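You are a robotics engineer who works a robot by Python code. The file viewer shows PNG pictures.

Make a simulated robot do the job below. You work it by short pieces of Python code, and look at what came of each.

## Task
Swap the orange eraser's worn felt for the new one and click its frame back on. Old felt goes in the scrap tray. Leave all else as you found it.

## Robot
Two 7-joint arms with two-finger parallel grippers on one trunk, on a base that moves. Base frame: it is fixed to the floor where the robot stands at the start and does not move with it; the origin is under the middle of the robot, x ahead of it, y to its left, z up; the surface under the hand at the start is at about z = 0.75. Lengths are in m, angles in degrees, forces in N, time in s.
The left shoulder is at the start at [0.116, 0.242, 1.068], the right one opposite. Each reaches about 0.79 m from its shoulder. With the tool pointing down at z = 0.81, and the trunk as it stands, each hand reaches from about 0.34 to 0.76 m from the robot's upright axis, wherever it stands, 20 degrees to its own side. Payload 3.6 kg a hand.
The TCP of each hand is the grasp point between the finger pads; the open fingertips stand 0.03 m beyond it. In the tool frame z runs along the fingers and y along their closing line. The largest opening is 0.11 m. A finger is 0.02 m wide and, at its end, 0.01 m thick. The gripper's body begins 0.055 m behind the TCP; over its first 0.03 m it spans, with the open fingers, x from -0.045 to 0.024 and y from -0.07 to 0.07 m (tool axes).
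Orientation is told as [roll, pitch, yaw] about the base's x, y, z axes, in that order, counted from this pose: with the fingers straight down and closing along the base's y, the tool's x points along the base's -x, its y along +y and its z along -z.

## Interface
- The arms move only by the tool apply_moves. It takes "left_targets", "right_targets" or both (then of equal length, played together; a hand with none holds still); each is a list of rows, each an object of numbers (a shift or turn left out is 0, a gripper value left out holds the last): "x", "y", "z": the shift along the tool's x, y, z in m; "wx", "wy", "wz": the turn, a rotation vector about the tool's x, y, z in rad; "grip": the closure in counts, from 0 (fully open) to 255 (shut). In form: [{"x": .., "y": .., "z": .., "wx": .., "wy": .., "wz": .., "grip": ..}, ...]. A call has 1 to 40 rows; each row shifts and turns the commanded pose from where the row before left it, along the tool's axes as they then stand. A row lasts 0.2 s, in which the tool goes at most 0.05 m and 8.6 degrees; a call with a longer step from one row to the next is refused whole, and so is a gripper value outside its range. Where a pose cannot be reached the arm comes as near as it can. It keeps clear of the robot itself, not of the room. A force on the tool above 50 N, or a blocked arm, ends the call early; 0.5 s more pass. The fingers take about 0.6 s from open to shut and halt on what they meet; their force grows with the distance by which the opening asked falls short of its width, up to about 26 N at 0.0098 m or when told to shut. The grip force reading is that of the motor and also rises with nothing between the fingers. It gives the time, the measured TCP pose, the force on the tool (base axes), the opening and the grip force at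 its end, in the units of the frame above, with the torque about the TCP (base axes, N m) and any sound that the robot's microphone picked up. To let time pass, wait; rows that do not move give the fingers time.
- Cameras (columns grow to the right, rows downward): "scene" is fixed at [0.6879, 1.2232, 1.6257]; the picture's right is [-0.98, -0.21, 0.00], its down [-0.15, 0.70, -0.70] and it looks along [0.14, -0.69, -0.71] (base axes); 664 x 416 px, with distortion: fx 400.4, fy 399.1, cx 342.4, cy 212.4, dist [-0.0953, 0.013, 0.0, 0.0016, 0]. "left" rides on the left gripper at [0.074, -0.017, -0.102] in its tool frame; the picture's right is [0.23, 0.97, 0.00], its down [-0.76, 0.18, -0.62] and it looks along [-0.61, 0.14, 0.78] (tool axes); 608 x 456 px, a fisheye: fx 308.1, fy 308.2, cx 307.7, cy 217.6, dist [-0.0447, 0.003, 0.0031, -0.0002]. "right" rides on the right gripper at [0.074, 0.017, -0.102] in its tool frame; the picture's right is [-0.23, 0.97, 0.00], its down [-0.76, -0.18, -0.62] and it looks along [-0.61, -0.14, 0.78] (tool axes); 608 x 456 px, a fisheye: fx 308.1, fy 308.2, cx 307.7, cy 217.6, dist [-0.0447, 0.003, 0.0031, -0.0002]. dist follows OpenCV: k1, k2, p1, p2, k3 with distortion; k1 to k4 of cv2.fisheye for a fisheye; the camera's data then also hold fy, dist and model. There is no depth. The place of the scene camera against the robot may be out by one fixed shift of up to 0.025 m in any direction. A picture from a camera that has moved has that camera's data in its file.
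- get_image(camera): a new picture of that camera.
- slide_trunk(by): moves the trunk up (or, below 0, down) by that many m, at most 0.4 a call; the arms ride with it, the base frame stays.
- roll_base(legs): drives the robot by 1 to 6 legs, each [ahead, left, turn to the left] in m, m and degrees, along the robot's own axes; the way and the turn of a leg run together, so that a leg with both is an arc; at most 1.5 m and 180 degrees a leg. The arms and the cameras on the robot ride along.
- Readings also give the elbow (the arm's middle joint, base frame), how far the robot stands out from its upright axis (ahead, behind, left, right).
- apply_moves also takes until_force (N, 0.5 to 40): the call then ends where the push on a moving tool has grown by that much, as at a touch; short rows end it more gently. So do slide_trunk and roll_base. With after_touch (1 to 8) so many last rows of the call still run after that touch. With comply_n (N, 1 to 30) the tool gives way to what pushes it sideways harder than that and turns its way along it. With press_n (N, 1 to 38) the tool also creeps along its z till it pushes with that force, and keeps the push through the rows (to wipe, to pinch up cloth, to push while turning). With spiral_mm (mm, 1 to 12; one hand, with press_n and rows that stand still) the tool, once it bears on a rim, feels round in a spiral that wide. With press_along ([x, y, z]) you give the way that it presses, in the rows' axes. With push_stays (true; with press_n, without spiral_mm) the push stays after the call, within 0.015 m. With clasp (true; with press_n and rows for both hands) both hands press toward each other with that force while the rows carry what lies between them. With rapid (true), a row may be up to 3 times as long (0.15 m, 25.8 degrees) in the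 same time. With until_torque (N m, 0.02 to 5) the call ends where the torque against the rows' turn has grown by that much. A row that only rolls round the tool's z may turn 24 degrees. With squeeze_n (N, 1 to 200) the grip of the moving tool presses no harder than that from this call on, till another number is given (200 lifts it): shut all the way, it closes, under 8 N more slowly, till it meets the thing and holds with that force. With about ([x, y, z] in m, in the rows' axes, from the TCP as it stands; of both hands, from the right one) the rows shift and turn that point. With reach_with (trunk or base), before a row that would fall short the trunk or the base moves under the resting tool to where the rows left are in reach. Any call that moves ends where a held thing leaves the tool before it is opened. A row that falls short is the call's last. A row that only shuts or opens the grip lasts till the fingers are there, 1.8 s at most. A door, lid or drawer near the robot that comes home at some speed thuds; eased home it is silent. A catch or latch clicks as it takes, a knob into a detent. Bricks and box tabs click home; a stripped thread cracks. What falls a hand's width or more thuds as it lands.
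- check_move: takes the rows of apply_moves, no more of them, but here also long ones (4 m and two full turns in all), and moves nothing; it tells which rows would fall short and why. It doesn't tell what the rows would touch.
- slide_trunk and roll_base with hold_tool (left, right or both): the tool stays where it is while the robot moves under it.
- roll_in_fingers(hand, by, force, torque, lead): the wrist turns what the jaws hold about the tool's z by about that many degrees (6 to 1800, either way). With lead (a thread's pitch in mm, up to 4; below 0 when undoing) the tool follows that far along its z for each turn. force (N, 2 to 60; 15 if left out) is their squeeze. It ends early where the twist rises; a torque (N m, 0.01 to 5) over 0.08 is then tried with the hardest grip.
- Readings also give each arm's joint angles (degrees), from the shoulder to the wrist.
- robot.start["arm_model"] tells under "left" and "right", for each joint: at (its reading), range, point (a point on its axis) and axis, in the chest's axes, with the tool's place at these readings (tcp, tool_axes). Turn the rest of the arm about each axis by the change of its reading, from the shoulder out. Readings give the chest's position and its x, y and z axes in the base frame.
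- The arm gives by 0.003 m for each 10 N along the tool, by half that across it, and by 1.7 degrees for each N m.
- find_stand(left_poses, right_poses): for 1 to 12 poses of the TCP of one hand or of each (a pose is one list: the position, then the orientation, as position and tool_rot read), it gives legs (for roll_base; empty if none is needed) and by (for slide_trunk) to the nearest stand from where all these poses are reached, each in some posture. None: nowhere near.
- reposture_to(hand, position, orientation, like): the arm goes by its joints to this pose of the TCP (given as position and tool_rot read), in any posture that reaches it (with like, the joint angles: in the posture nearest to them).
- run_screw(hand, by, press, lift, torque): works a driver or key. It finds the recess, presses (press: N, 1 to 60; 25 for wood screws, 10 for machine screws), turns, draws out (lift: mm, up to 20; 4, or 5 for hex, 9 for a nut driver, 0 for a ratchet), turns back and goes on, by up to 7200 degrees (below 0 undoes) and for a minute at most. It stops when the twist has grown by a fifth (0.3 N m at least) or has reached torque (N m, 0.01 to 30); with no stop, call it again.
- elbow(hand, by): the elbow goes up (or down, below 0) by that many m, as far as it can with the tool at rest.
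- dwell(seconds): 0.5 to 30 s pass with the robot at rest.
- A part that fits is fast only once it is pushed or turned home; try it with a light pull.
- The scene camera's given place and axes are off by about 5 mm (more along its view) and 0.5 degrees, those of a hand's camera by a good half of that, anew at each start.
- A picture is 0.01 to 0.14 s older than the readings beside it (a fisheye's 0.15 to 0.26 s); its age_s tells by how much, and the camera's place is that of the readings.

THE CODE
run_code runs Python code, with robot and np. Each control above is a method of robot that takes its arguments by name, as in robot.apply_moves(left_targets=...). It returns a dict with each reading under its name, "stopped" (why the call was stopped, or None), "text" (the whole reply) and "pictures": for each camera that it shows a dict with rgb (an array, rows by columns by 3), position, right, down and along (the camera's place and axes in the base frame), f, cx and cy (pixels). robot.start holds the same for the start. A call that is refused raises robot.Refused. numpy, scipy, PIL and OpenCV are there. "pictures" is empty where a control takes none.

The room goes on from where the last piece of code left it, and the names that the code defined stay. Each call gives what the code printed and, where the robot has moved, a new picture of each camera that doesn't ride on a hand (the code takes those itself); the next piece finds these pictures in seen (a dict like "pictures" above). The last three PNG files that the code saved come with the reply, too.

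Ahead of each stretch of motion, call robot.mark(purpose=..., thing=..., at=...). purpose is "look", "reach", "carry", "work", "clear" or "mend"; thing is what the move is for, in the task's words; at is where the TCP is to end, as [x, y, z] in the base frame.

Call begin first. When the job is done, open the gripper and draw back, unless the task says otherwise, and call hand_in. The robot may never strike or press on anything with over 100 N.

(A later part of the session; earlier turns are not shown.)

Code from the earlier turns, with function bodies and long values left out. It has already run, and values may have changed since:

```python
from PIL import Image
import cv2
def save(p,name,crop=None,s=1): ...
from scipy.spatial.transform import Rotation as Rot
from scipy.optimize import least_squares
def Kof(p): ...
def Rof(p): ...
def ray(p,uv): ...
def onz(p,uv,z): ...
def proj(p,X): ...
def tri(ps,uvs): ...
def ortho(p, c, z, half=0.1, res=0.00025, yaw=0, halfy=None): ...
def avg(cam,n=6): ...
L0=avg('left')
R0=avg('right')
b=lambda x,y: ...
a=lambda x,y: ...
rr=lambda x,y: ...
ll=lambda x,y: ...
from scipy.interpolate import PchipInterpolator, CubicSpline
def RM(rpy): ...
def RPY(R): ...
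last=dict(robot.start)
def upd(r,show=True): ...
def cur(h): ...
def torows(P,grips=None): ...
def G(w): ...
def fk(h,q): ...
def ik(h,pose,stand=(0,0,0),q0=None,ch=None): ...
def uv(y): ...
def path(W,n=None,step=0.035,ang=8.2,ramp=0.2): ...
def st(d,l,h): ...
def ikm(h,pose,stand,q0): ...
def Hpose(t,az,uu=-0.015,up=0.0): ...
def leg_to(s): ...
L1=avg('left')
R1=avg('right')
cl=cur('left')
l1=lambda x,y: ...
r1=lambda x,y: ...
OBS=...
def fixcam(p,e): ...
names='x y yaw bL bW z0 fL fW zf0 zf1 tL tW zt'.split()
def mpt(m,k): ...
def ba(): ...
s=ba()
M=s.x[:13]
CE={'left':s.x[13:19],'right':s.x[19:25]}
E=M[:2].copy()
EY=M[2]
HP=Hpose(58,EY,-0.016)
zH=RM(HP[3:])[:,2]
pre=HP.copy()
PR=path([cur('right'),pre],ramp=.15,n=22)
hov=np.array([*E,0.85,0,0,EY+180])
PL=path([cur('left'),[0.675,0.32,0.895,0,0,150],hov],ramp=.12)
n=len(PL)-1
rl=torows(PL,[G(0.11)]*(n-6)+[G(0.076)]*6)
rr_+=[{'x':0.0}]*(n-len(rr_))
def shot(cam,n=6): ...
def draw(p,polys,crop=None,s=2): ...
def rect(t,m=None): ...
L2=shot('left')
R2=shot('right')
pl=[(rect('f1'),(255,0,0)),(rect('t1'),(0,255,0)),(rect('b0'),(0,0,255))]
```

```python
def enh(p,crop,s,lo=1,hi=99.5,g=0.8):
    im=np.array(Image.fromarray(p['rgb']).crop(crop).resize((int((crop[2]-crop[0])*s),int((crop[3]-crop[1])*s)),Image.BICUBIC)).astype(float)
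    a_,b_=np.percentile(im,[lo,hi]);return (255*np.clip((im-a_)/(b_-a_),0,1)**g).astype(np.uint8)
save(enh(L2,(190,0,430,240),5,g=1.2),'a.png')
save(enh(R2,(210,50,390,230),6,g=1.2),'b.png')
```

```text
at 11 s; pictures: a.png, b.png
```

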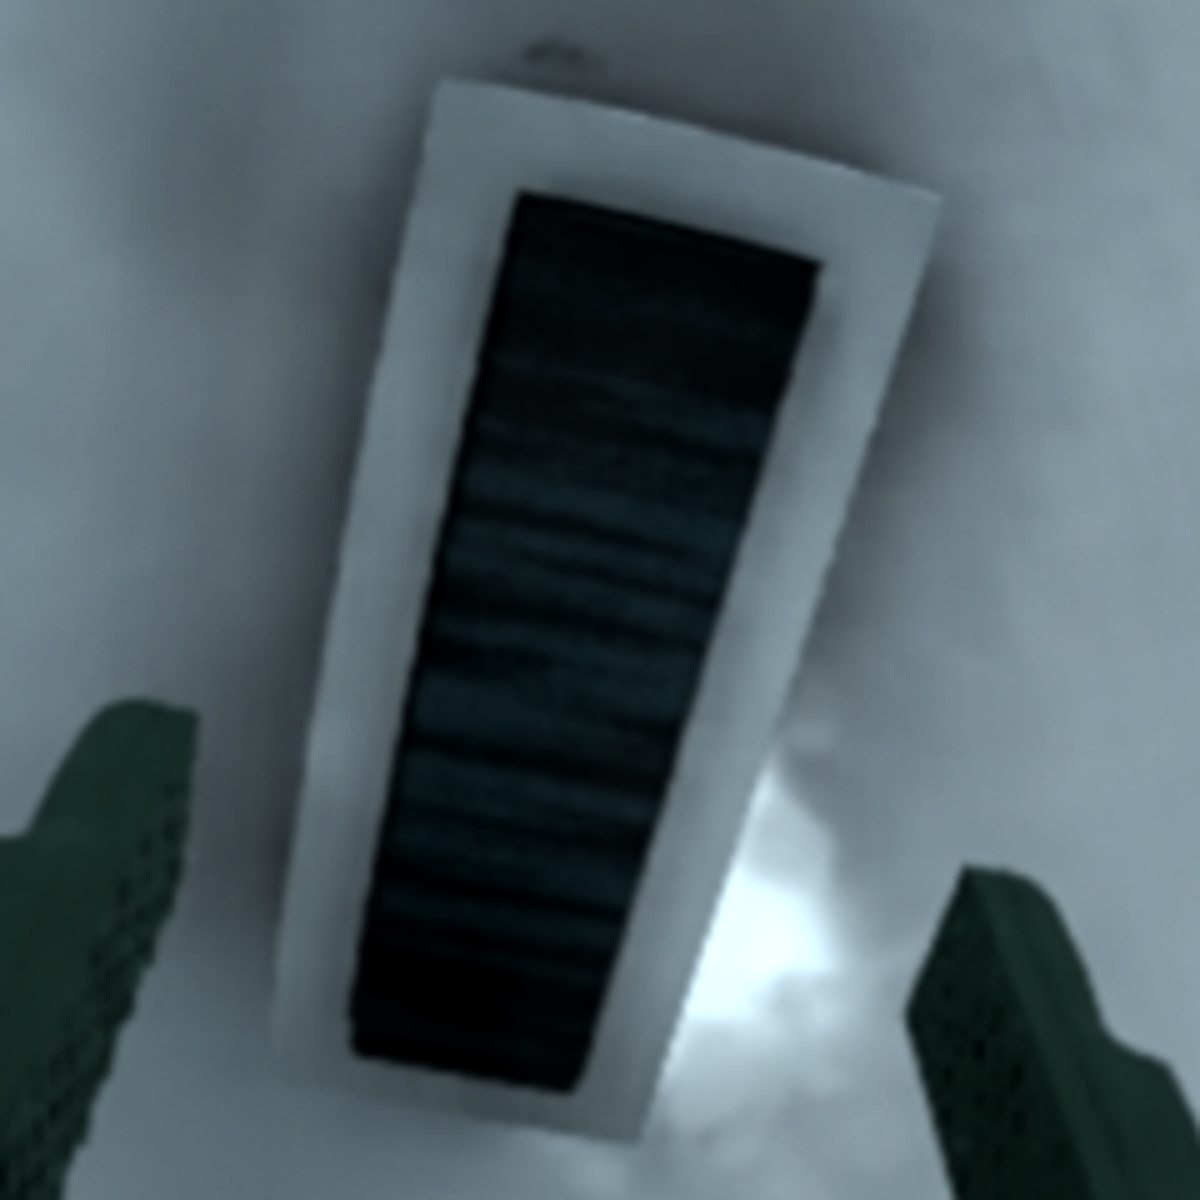

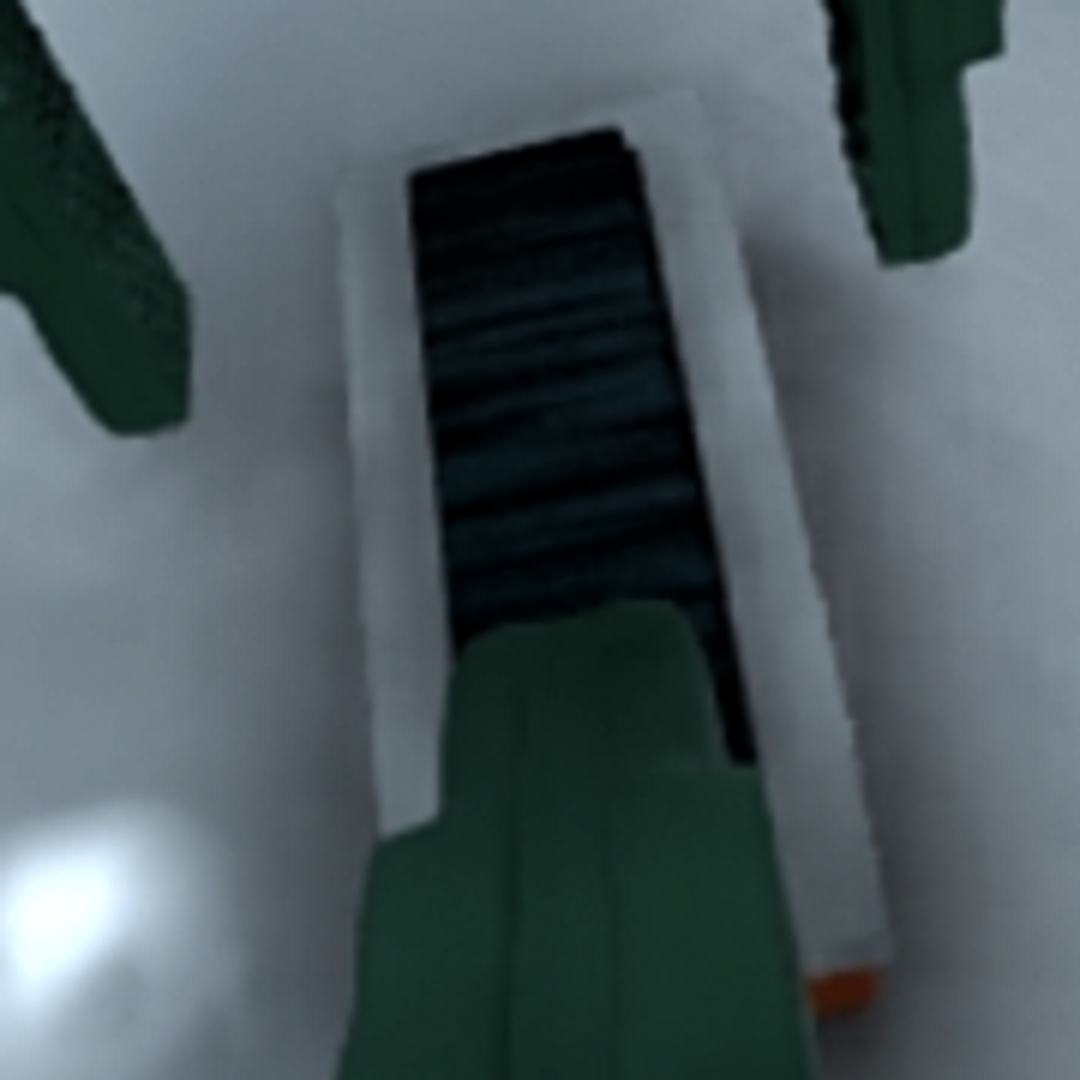

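```python
l2=lambda x,y:(190+x/5-.5,0+y/5-.5)
r2=lambda x,y:(210+x/6-.5,50+y/6-.5)
OBS2=[(L2,k,l2(*p)) for k,p in [(('f1',1,1),(439,77)),(('f1',1,-1),(945,197)),(('f1',-1,-1),(638,1143)),(('t0',1,1),(517,188)),(('t0',1,-1),(824,261)),(('t1',-1,-1),(576,1095)),(('t1',-1,1),(352,1054))]]
OBS2+=[(R2,k,r2(*p)) for k,p in [(('f1',1,1),(337,177)),(('f1',1,-1),(697,89)),(('t1',1,1),(409,175)),(('t1',1,-1),(620,124)),(('t0',1,-1),(637,149)),(('f1',-1,-1),(894,936)),(('b0',-1,-1),(877,1003))]]
L0['pose']=np.r_[robot.start['left_position'],robot.start['left_tool_rot']];R0['pose']=np.r_[robot.start['right_position'],robot.start['right_tool_rot']]
def T(pose,x): return np.array(pose[:3])+RM(pose[3:])@np.array(x)
# fingertip observations: (picture, pose of hand, sx, sy, width, uv)
c15=lambda x,y:(x/1.5-.5,y/1.5-.5)
FO=[(L2,L2['pose'],1,-1,.0759,l2(200,713)),(L2,L2['pose'],1,1,.0759,l2(963,864)),(L2,L2['pose'],-1,1,.0759,l2(904,1016)),
    (R2,L2['pose'],-1,-1,.0759,r2(188,422)),(R2,L2['pose'],1,-1,.0759,r2(191,292)),(R2,L2['pose'],-1,1,.0759,r2(882,268)),
    (L0,L0['pose'],1,-1,.11,c15(294,206)),(L0,L0['pose'],1,1,.11,c15(617,270)),(L0,L0['pose'],-1,1,.11,c15(598,312)),
    (R0,R0['pose'],1,-1,.11,c15(1217-912,265)),(R0,R0['pose'],-1,-1,.11,c15(1236-912,307)),(R0,R0['pose'],1,1,.11,c15(1534-912,199))]
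for p,ps,sx,sy,w,u in FO: print(proj(p,T(ps,[sx*.01,sy*w/2,.03]))[0]-u)
def ba(groups):
    def f(x):
        ce={'left':x[13:19],'right':x[19:25]};sg=np.array([.005]*3+[.002]*3)
        res=[]
        for gi,(ob,sig) in enumerate(groups):
            for p,k,u in ob:
                m=x[:13].copy()
                if k[0]=='t1': m[10:12]-=x[28]
                off=np.zeros(3)
                if p is L0 or p is R0: off[:2]=x[29:31]
                res.append((proj(fixcam(p,ce[p['cam']]),mpt(m,k)+off)[0]-u)/sig)
        for p,ps,sx,sy,w,u in FO: res.append((proj(fixcam(p,ce[p['cam']]),T(ps,[sx*(.01+x[25]),sy*(w/2+x[26]),.03+x[27]]))[0]-u)/0.7)
        return np.r_[np.concatenate(res),x[13:19]/sg,x[19:25]/sg,x[25:28]/0.0005,x[28]/0.002,x[29:31]/0.003]
    s=least_squares(f,np.r_[M,np.zeros(18)],loss='soft_l1',x_scale='jac')
    sd=np.sqrt(np.diag(np.linalg.inv(s.jac.T@s.jac)))
    print({n:(round(float(a),4),round(float(b),4)) for n,a,b in zip(names,s.x,sd)},'\n',s.x[13:25].reshape(2,6),s.x[25:],np.sqrt(np.mean(s.fun[:-18]**2)))
    return s
s=ba([(OBS,0.7),(OBS2,0.5)]);print(s.fun.round(1))
```

```text
[ 2.0913 -2.7617]
[ 0.7127 -1.901 ]
[-0.5253 -1.0223]
[0.29   0.1796]
[-0.019   0.2814]
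[-0.3535  0.8982]
[ 4.6072 -3.4109]
[ 3.8349 -1.9561]
[ 2.248  -0.0192]
[-0.3136  0.4029]
[1.1509 2.3181]
[2.5303 0.8166]
{'x': (0.6404, 0.0002), 'y': (0.2472, 0.0002), 'yaw': (35.697, 0.1368), 'bL': (0.136, 0.0008), 'bW': (0.0511, 0.0006), 'z0': (0.7506, 0.0008), 'fL': (0.1397, 0.0005), 'fW': (0.0564, 0.0003), 'zf0': (0.7694, 0.0007), 'zf1': (0.7782, 0.0005), 'tL': (0.1169, 0.0005), 'tW': (0.0342, 0.0004), 'zt': (0.785, 0.0005)} 
 [[ 0.0034 -0.0005  0.0062  0.0017 -0.0005  0.0002]
 [ 0.0043  0.0035  0.0038 -0.0002  0.0014 -0.001 ]] [-0.0004  0.0001  0.0002  0.0027 -0.0012 -0.0012] 0.8975011419717573
[ 0.3 -0.4 -0.5  0.3  0.1  0.   0.1 -0.5  0.1 -0.2 -0.  -0.6 -2.  -0.
 -0.1  0.2  0.4  0.3 -0.6  0.2  0.5  0.5  0.1  0.4  0.6 -0.5 -0.2 -0.3
  0.1 -0.9 -0.6  0.3  0.3  0.4  0.   0.6  0.7  2.8 -0.5 -0.1 -0.   0.5
  0.6 -0.4 -0.2 -0.4 -0.1 -0.  -0.7  0.6 -0.6 -0.8  0.2 -0.6 -0.3 -0.2
  0.1 -0.  -0.5  0.  -0.4 -0.7  1.4  0.4  0.  -0.6 -0.1 -0.6  0.4 -1.1
  0.5 -0.4  0.4 -0.5  0.5  0.1 -0.7  0.   1.3  1.5  0.4  0.4 -0.9 -0.6
  0.9  0.   0.7  0.2  0.1 -2.1  0.4 -0.3 -0.1  0.1  0.4  0.9  0.   0.5
 -0.5 -1.3 -0.1 -0.2 -2.8  0.5 -3.8 -0.  -4.3 -0.5 -0.6 -0.  -1.1  1.7
 -2.6  0.6  1.1 -0.1  1.1 -0.5  0.   0.7 -0.3  0.2  0.8  1.   1.1  0.1
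  0.7 -0.1  1.2  0.8 -0.2  0.1  0.9  0.7  0.8 -0.1  0.7 -0.5 -0.8  0.2
  0.5  1.3 -0.4 -0.4]
at 11 s; pictures: none, as the robot has not moved
```

```python
M=s.x[:13].copy();CE={'left':s.x[13:19].copy(),'right':s.x[19:25].copy()}
E=M[:2].copy();EY=M[2];U,V=uv(EY);E3=np.r_[E,0]
def near(h,yaw):
    c=cur(h);c[5]+=360*np.round((yaw-c[5])/360);return c
Fp=np.array([*E,0.7985,0,0,EY-180])
HP=Hpose(58,EY,-0.016,up=0.005)
PL=path([cur('left'),[*E,0.82,0,0,EY-180],Fp],n=7,ramp=.3)
PR=path([cur('right'),HP],n=7,ramp=.3)
print(robot.check_move(left_targets=torows(PL),right_targets=torows(PR))['text'])
r=upd(robot.apply_moves(left_targets=torows(PL),right_targets=torows(PR)))
print(Fp,HP)
L3=shot('left');R3=shot('right')
pl=[(rect('f1'),(255,0,0)),(rect('t0'),(0,255,0))]
save(draw(L3,pl),'a.png');save(draw(R3,pl),'b.png')
```

```text
every row is in reach
time: 13.0
left_position: [0.643, 0.2485, 0.7982]
left_tool_rot: [0.2, 0.2, -144.2]
left_ft_force: [1.0, -0.5, -0.1]
left_torque: [-0.02, 0.01, -0.03]
left_width: 0.0759
left_finger_force: 0.1
left_joint angles: [91.0, 6.5, -84.1, 76.7, -141.1, 110.4, 97.6]
left_elbow: [0.6512, 0.5376, 0.9915]
right_position: [0.6061, 0.2238, 0.8148]
right_tool_rot: [-0.1, 57.8, -144.3]
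right_ft_force: [0.7, 0.4, -0.3]
right_torque: [0.0, 0.01, 0.02]
right_width: 0.0
right_finger_force: 20.5
right_joint angles: [47.6, 36.5, -46.8, 114.2, -134.5, 57.3, -27.9]
right_elbow: [0.2131, 0.0265, 0.8564]
left joints allow a turn about the tool's z of: [280.0, -80.0]
right joints allow a turn about the tool's z of: [240.0, -230.0]
trunk travel left (down, up): [-0.186, 0.577]
robot x, y, heading: [0.1639, 0.5156, -28.0]
stands out: [0.609, 0.288, 0.312, 0.486]
chest position: [0.2489, 0.4703, 1.0736]
chest axes: [[0.8498, -0.4539, -0.2681], [0.4711, 0.8821, 0.0], [0.2364, -0.1263, 0.9634]]
[   0.6404    0.2472    0.7985    0.        0.     -144.303 ] [   0.6068    0.223     0.8154    0.       58.     -144.303 ]
at 13 s; pictures: scene, a.png, b.png
```

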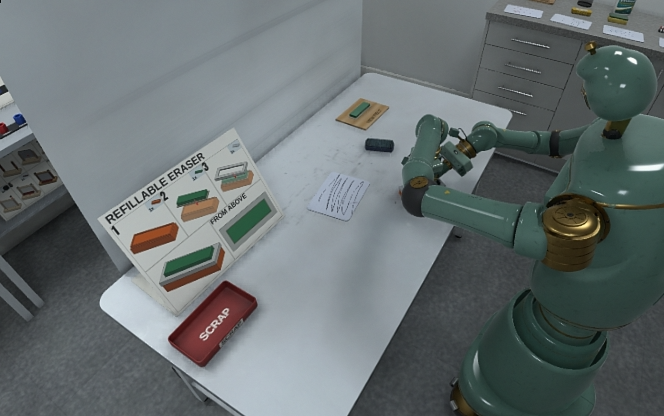

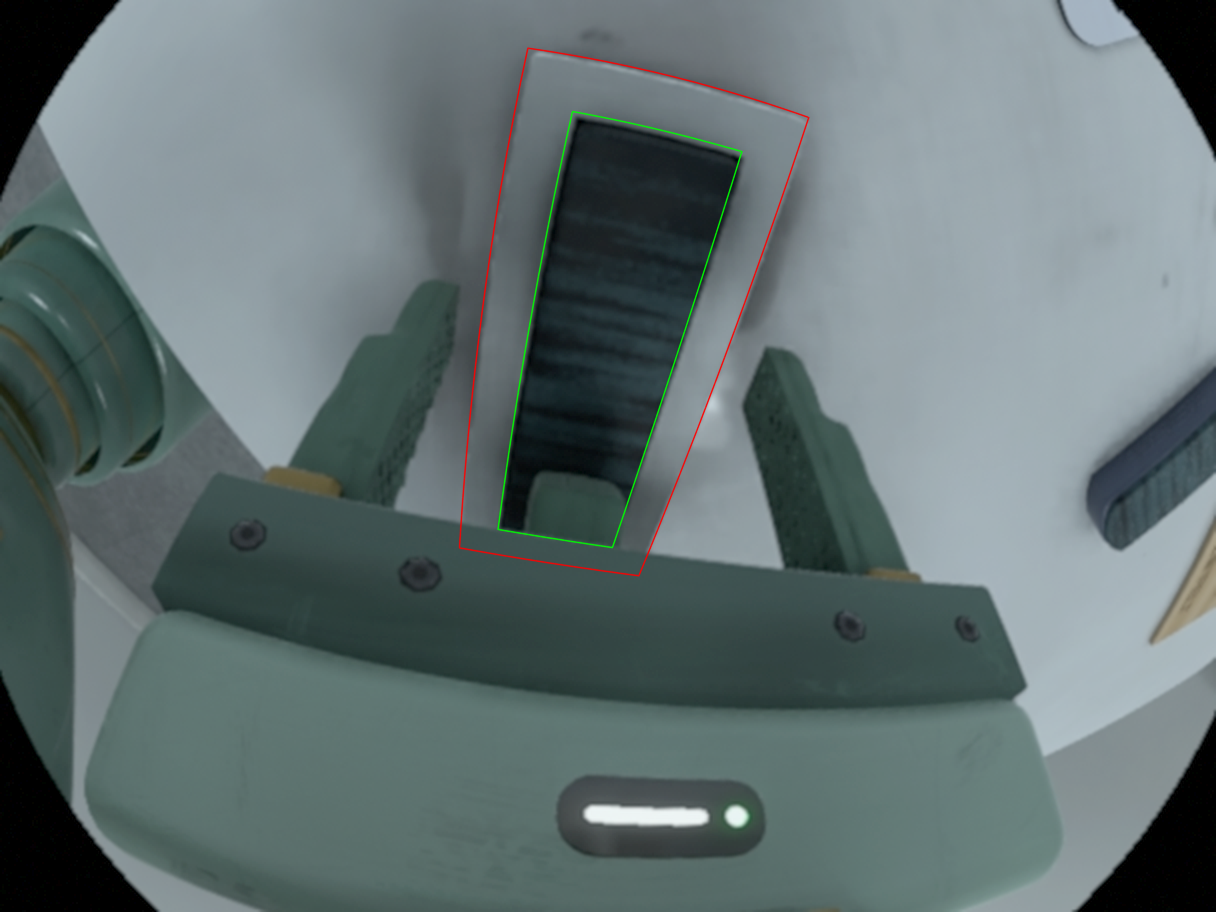

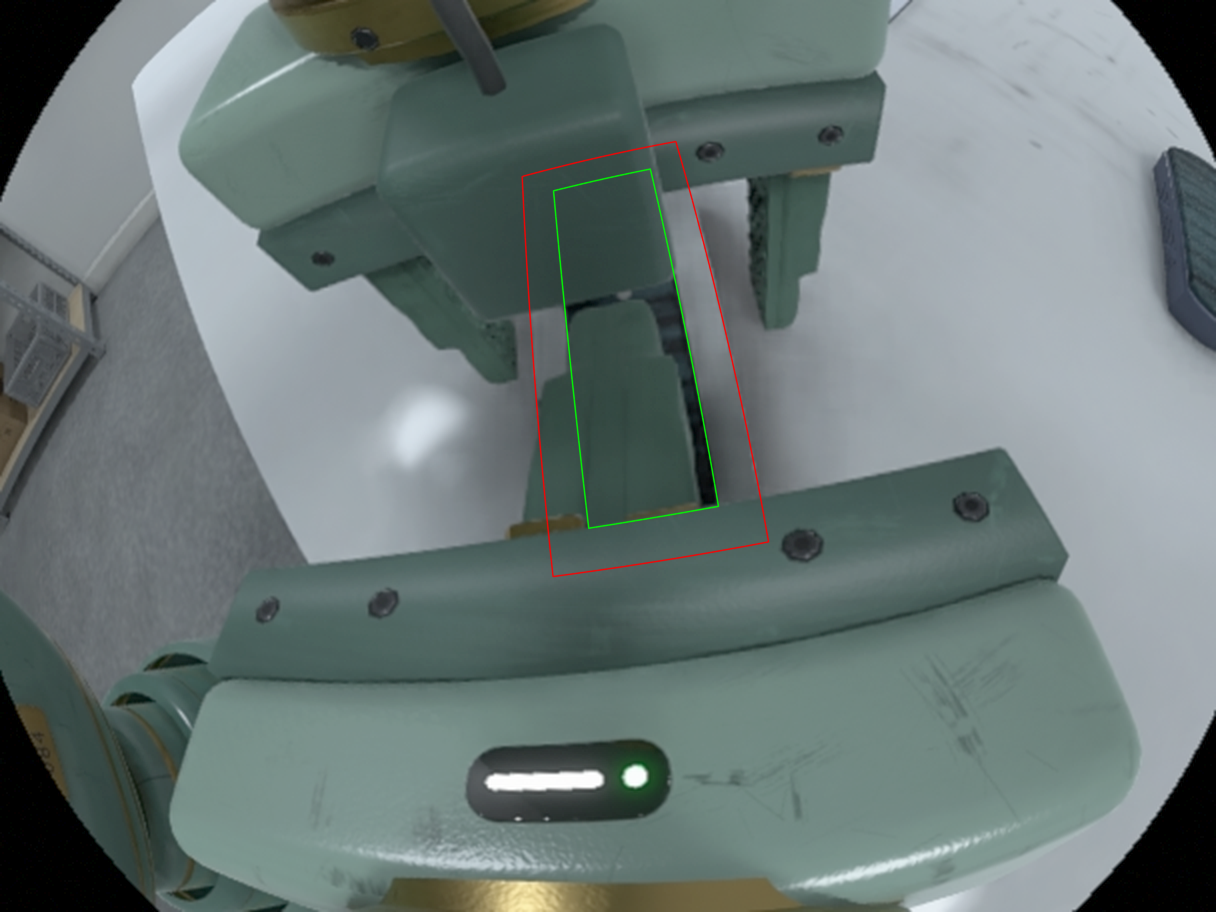

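```python
def brief(r):
    upd(r,False)
    print('\n'.join(l for l in r['text'].split('\n') if not any(k in l for k in ['elbow','chest','stands out','trunk travel','joints allow'])));print('stopped:',r['stopped']);return r
brief(robot.apply_moves(left_targets=[{'grip':255}]))
L4=shot('left')
robot.mark(purpose='work',thing='orange eraser, held down on its worn felt',at=[float(v) for v in Hpose(58,EY,-0.016,up=-0.001)[:3]])
dn=RM(cur('right')[3:]).T@np.array([0,0,-1.])
brief(robot.apply_moves(right_targets=[{'x':0.0}]*6,press_n=26,press_along=[float(v) for v in dn],push_stays=True))
L5=shot('left');R5=shot('right')
save(draw(L5,pl),'a.png');save(draw(R5,pl),'b.png')
```

```text
time: 14.3
left_position: [0.643, 0.248, 0.7985]
left_tool_rot: [0.1, 0.1, -144.2]
left_ft_force: [1.0, 0.2, 1.4]
left_mean force: [-0.2, -0.04, 0.08]
left_torque: [0.0, 0.0, -0.03]
left_width: 0.0561
left_finger_force: 25.9
left_joint angles: [91.1, 6.4, -84.0, 76.5, -141.0, 110.6, 97.4]
right_position: [0.606, 0.2236, 0.8147]
right_tool_rot: [-0.2, 57.8, -144.3]
right_ft_force: [0.6, 0.2, 0.0]
right_mean force: [-0.01, -0.03, 0.09]
right_torque: [0.0, 0.01, 0.0]
right_width: 0.0
right_finger_force: 20.5
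right_joint angles: [47.6, 36.5, -46.8, 114.2, -134.6, 57.4, -27.8]
robot x, y, heading: [0.164, 0.5156, -28.0]
stopped: None
time: 15.6
left_position: [0.6429, 0.2481, 0.7983]
left_tool_rot: [0.3, 0.2, -144.2]
left_ft_force: [2.6, -2.1, 0.4]
left_mean force: [1.7, -1.32, 0.0]
left_torque: [-0.04, -0.03, 0.03]
left_width: 0.0561
left_finger_force: 25.6
left_joint angles: [90.9, 6.3, -84.0, 76.3, -141.1, 110.3, 97.4]
right_position: [0.6059, 0.2232, 0.8094]
right_tool_rot: [1.0, 59.7, -143.2]
right_ft_force: [-0.3, 0.7, 26.5]
right_mean force: [0.35, 0.28, 16.98]
right_still pressing with: 26
right_torque: [0.35, -0.48, 0.01]
right_width: 0.0
right_finger_force: 20.3
right_joint angles: [46.0, 36.5, -46.4, 113.3, -133.1, 54.2, -29.6]
robot x, y, heading: [0.164, 0.5156, -28.0]
stopped: None
at 16 s; pictures: scene, a.png, b.png
```

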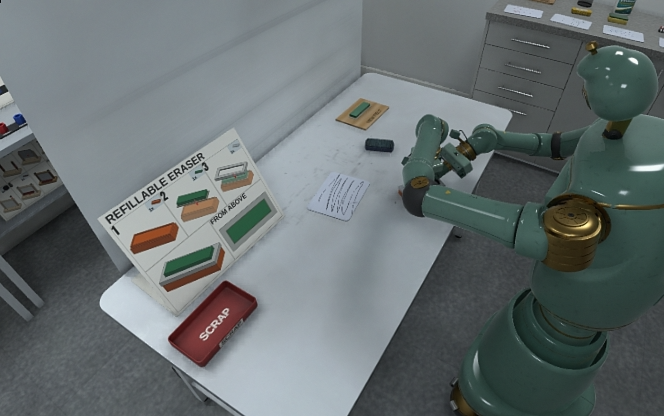

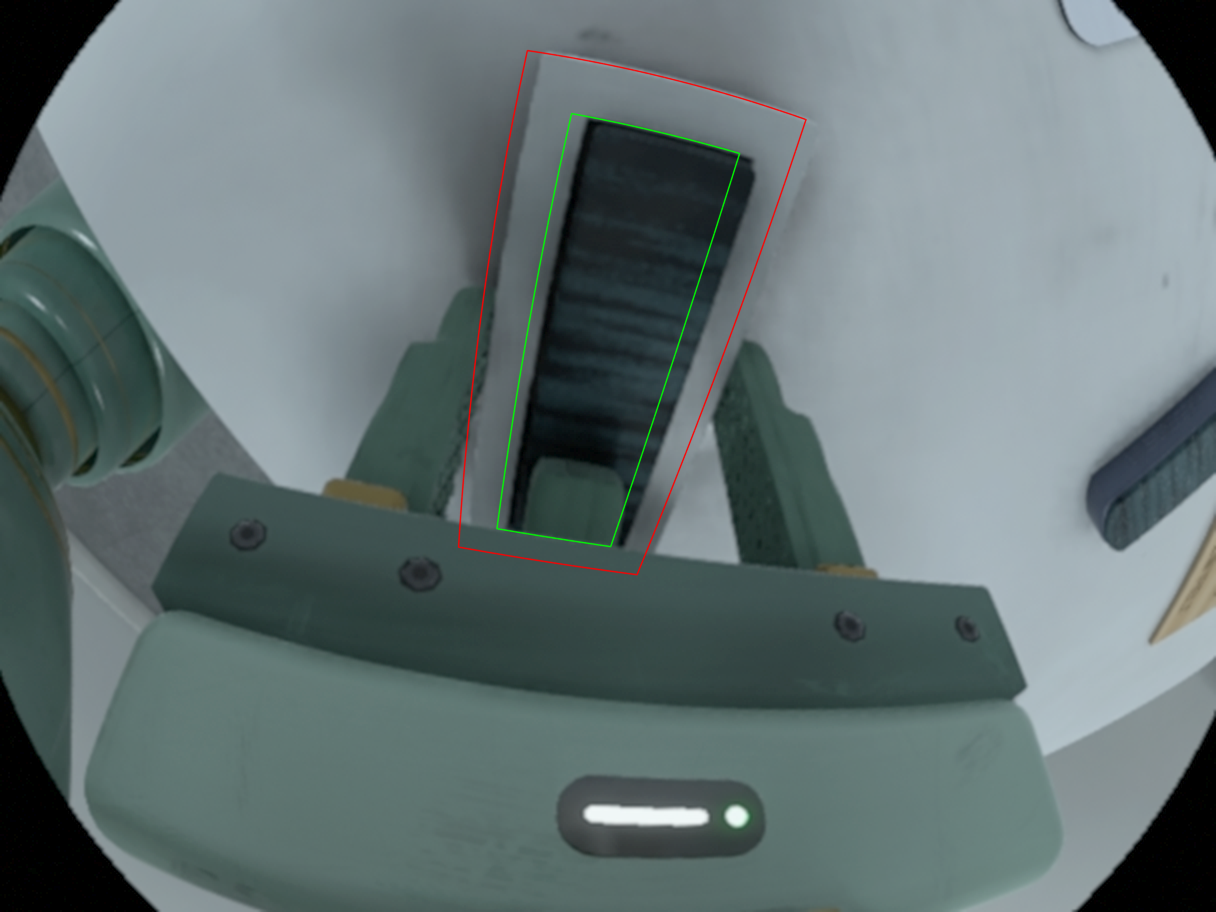

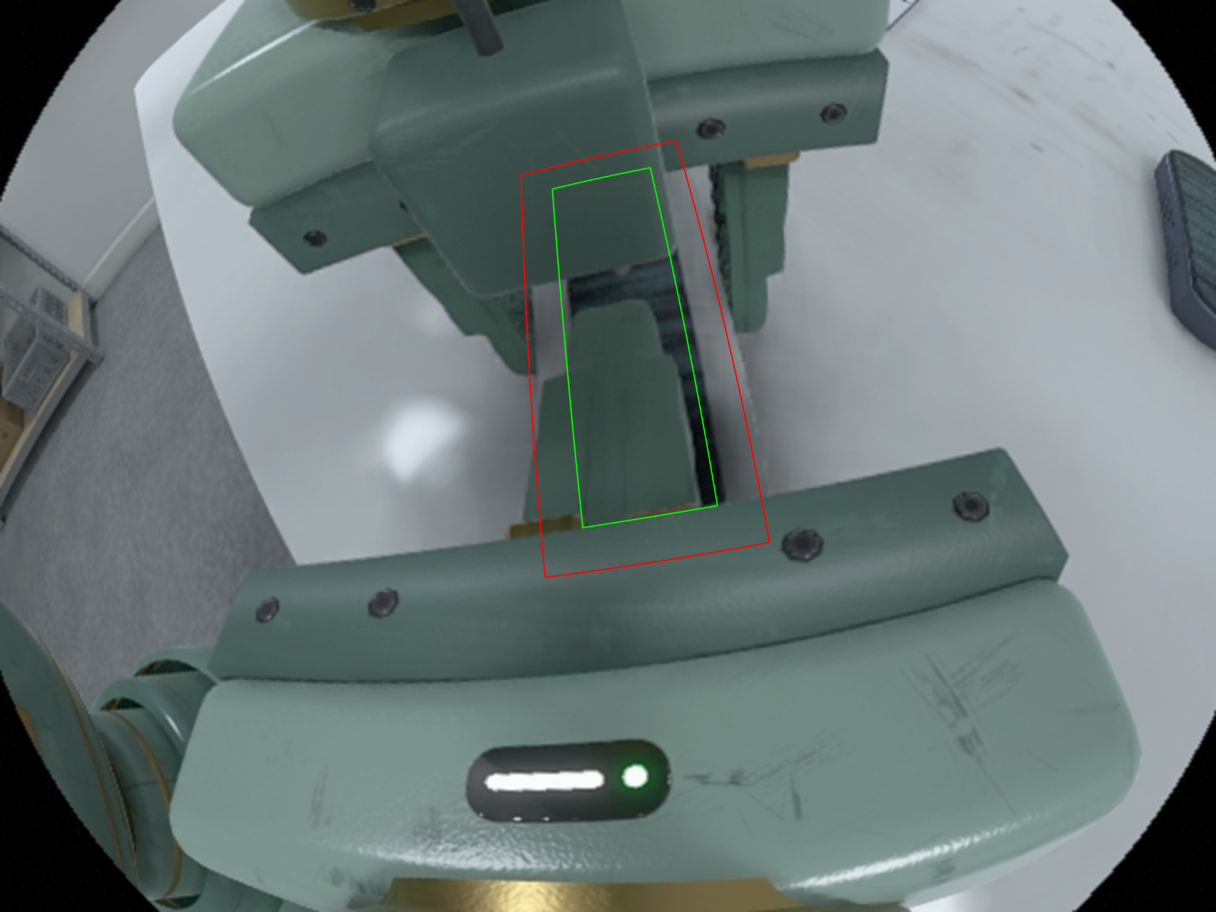

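```python
Fseat=cur('left')
robot.mark(purpose='work',thing="orange eraser's frame",at=[float(Fseat[0]),float(Fseat[1]),float(Fseat[2]+0.012)])
brief(robot.apply_moves(left_targets=[{'z':-0.0015}]*8,until_force=24))
L6=shot('left');R6=shot('right')
save(draw(L6,[]),'a.png');save(draw(R6,[]),'b.png')
```

```text
time: 18.3
left_position: [0.6421, 0.2483, 0.8111]
left_tool_rot: [0.2, 0.2, -144.2]
left_ft_force: [0.2, -0.1, -0.5]
left_torque: [-0.01, 0.02, -0.01]
left_width: 0.0561
left_finger_force: 25.5
left_joint angles: [92.4, 6.6, -83.8, 77.2, -140.4, 111.6, 97.2]
right_position: [0.6057, 0.223, 0.8094]
right_tool_rot: [1.1, 59.5, -143.2]
right_ft_force: [0.4, 0.2, 26.0]
right_still pressing with: 26
right_torque: [0.31, -0.42, 0.02]
right_width: 0.0
right_finger_force: 20.2
right_joint angles: [46.0, 36.5, -46.3, 113.3, -133.2, 54.2, -29.6]
robot x, y, heading: [0.164, 0.5156, -28.0]
heard: pop
stopped: None
at 18 s; pictures: scene, a.png, b.png
```

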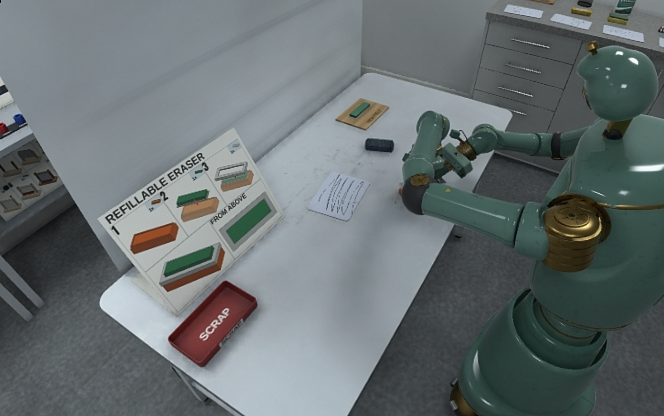

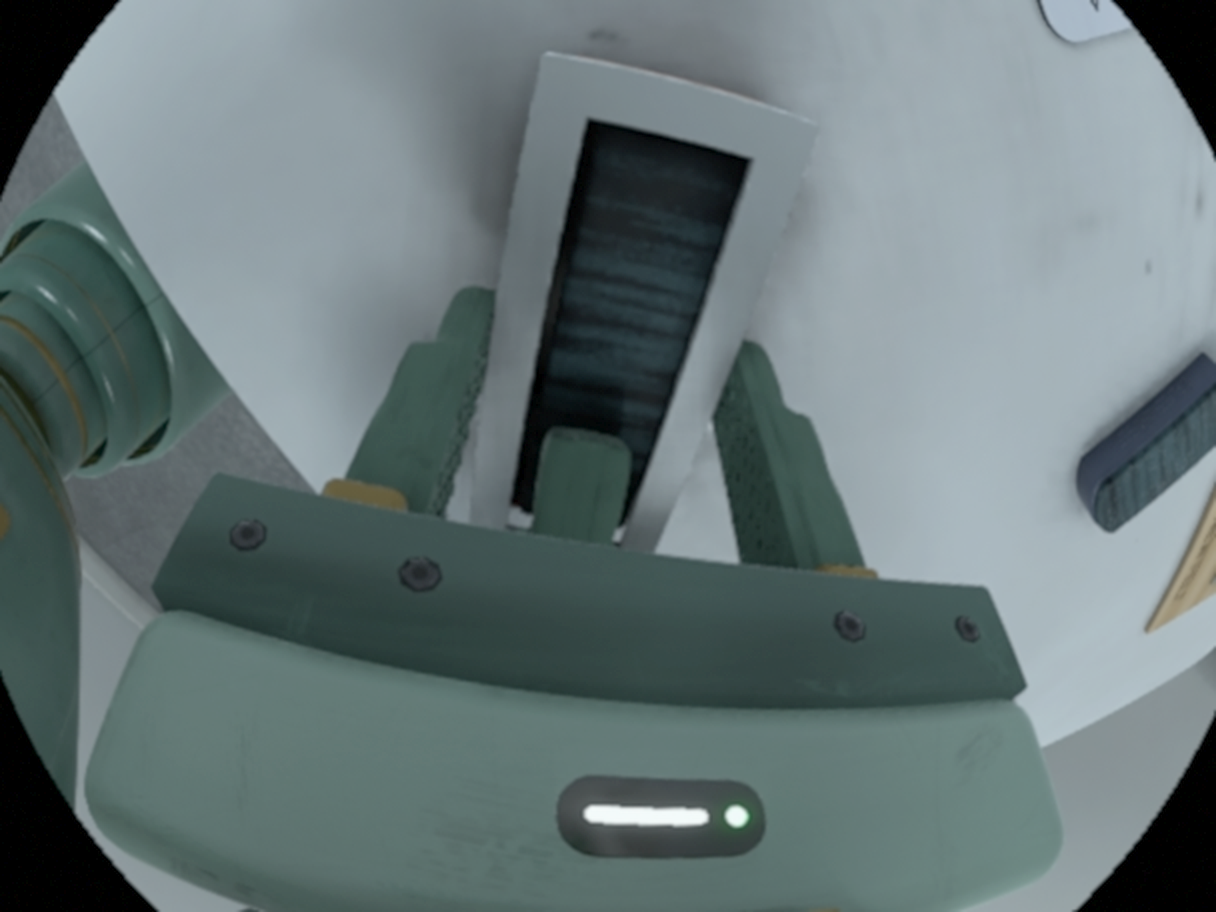

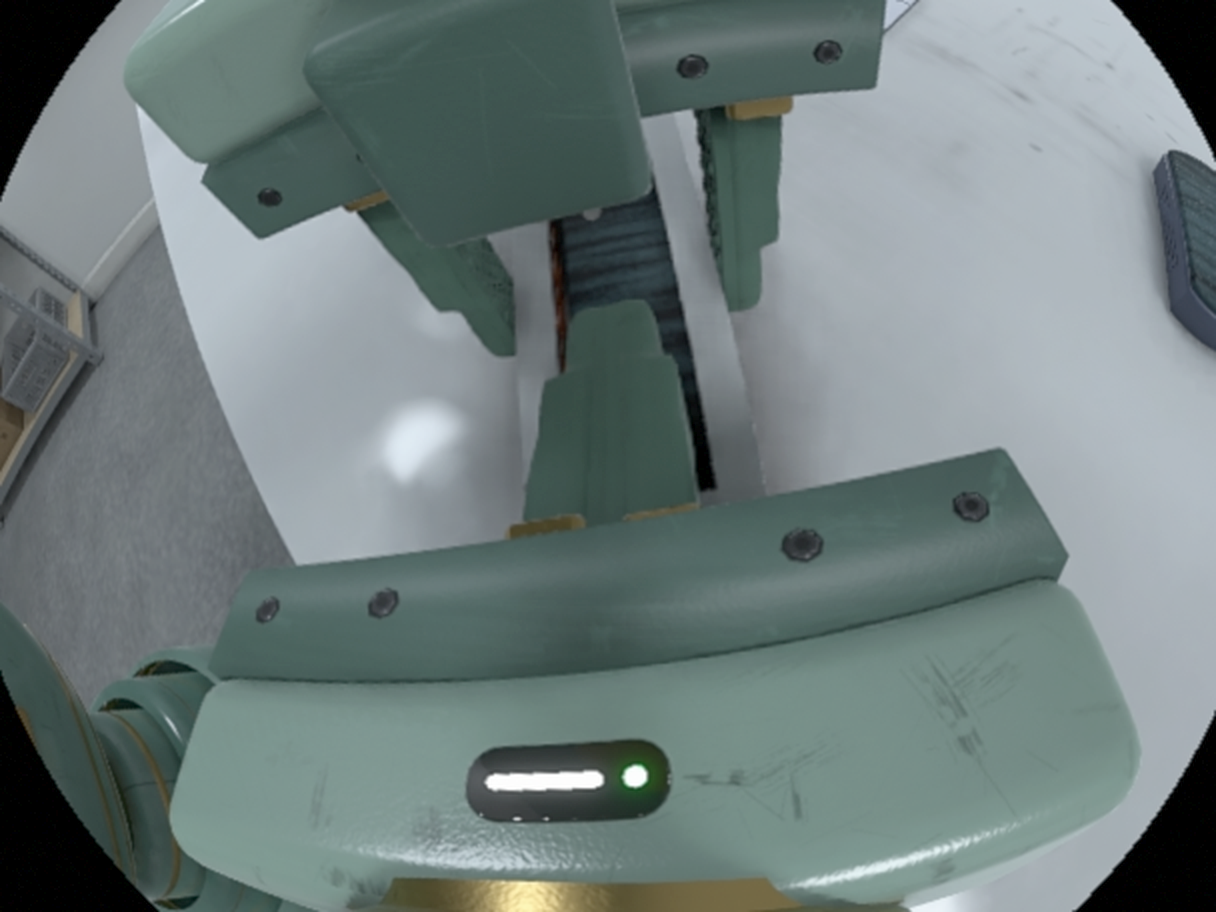

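```python
def timed(ks,W,n=None):
    n=n or ks[-1];f=PchipInterpolator(ks,np.array(W,float));return f(np.clip(np.arange(n+1),ks[0],ks[-1]))
def off(p,d=(0,0,0),rot=None):
    q=np.array(p,float).copy();q[:3]+=d
    if rot is not None:q[3:]=rot
    return q
def mx(rows): return max(np.linalg.norm([q['x'],q['y'],q['z']]) for q in rows),max(np.degrees(np.linalg.norm([q['wx'],q['wy'],q['wz']])) for q in rows)
def rob(x,y,z):
    X,Y,h=last['robot x, y, heading'];u,v=uv(h);return np.array([X,Y,z])+x*u+y*v
Z=np.array([0,0,1.])
E=E-0.0018*V[:2];E3=np.r_[E,0];M[:2]=E
cr=off(cur('right'),rot=[0,58,EY-180]);cl=cur('left')
hovR=np.array([*E,0.855,0,0,EY-180])
PR=timed([0,2,6,9,18],[cr,off(cr,0.013*Z-0.001*U),off(cr,0.013*Z-0.055*zH),off(cr,0.02*Z-0.06*zH,[0,54,EY-180]),hovR])
park=np.array([*rob(0.45,0.25,0.90),0,0,EY-180])
PL=timed([0,3,6,16],[cl,cl,off(cl,0.018*Z),park],18)
rl=torows(PL);rr_=torows(PR,[None]*12+[G(0.056)]*6)
print(mx(rl),mx(rr_));c=robot.check_move(left_targets=rl,right_targets=rr_)['text'];print(c)
print(PL[:10,:3]-cl[:3])
```

```text
(np.float64(0.04846312704239173), np.float64(0.051561436866092554)) (np.float64(0.018445259329396797), np.float64(9.163199729409778))
every row is in reach
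[[0.     0.     0.    ]
 [0.     0.     0.    ]
 [0.     0.     0.    ]
 [0.     0.     0.    ]
 [0.     0.     0.0032]
 [0.     0.     0.0105]
 [0.     0.     0.018 ]
 [0.0004 0.0033 0.0245]
 [0.0017 0.0131 0.031 ]
 [0.0038 0.0289 0.0377]]
at 18 s; pictures: scene
```

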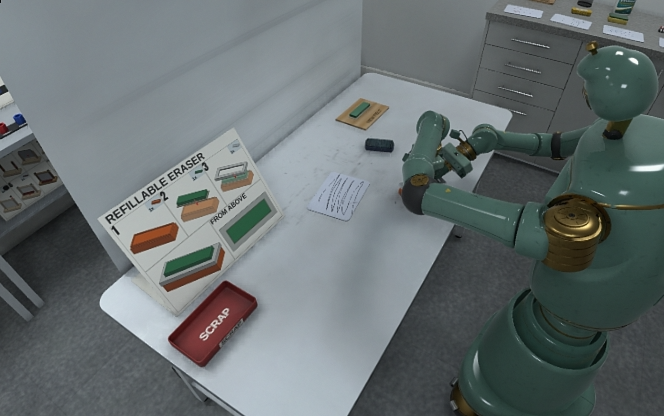

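```python
PR=timed([0,2,6,9,20],[cr,off(cr,0.013*Z-0.001*U),off(cr,0.013*Z-0.055*zH),off(cr,0.02*Z-0.06*zH,[0,54,EY-180]),hovR])
PL=timed([0,3,6,17],[cl,cl,off(cl,0.018*Z),park],20)
rl=torows(PL);rr_=torows(PR,[None]*13+[G(0.056)]*7)
robot.mark(purpose='reach',thing='worn felt (the left hand carries the frame aside)',at=[float(E[0]),float(E[1]),0.806])
brief(robot.apply_moves(left_targets=rl,right_targets=rr_))
print(hovR,park)
L7=shot('left');R7=shot('right')
save(draw(L7,[]),'a.png');save(draw(R7,[(rect('t1'),(0,255,0))]),'b.png');save(enh(R7,(190,0,430,240),5,g=0.6),'c.png')
```

```text
time: 23.3
left_position: [0.6779, 0.5219, 0.8984]
left_tool_rot: [0.2, 0.1, -144.2]
left_ft_force: [-0.5, 0.2, -0.7]
left_torque: [0.01, 0.02, -0.03]
left_width: 0.0561
left_finger_force: 26.1
left_joint angles: [99.2, 58.8, -78.3, 124.0, -130.2, 119.7, 88.1]
right_position: [0.6417, 0.2476, 0.8425]
right_tool_rot: [0.5, -0.2, -144.3]
right_ft_force: [0.1, 0.1, 0.4]
right_torque: [-0.02, -0.02, 0.0]
right_width: 0.0555
right_finger_force: 0.0
right_joint angles: [95.1, 11.0, -81.7, 82.5, -140.3, 116.6, -32.6]
robot x, y, heading: [0.164, 0.5156, -28.0]
stopped: None
[   0.6415    0.2457    0.855     0.        0.     -144.303 ] [   0.6787    0.5251    0.9       0.        0.     -144.303 ]
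at 23 s; pictures: scene, a.png, b.png, c.png
```

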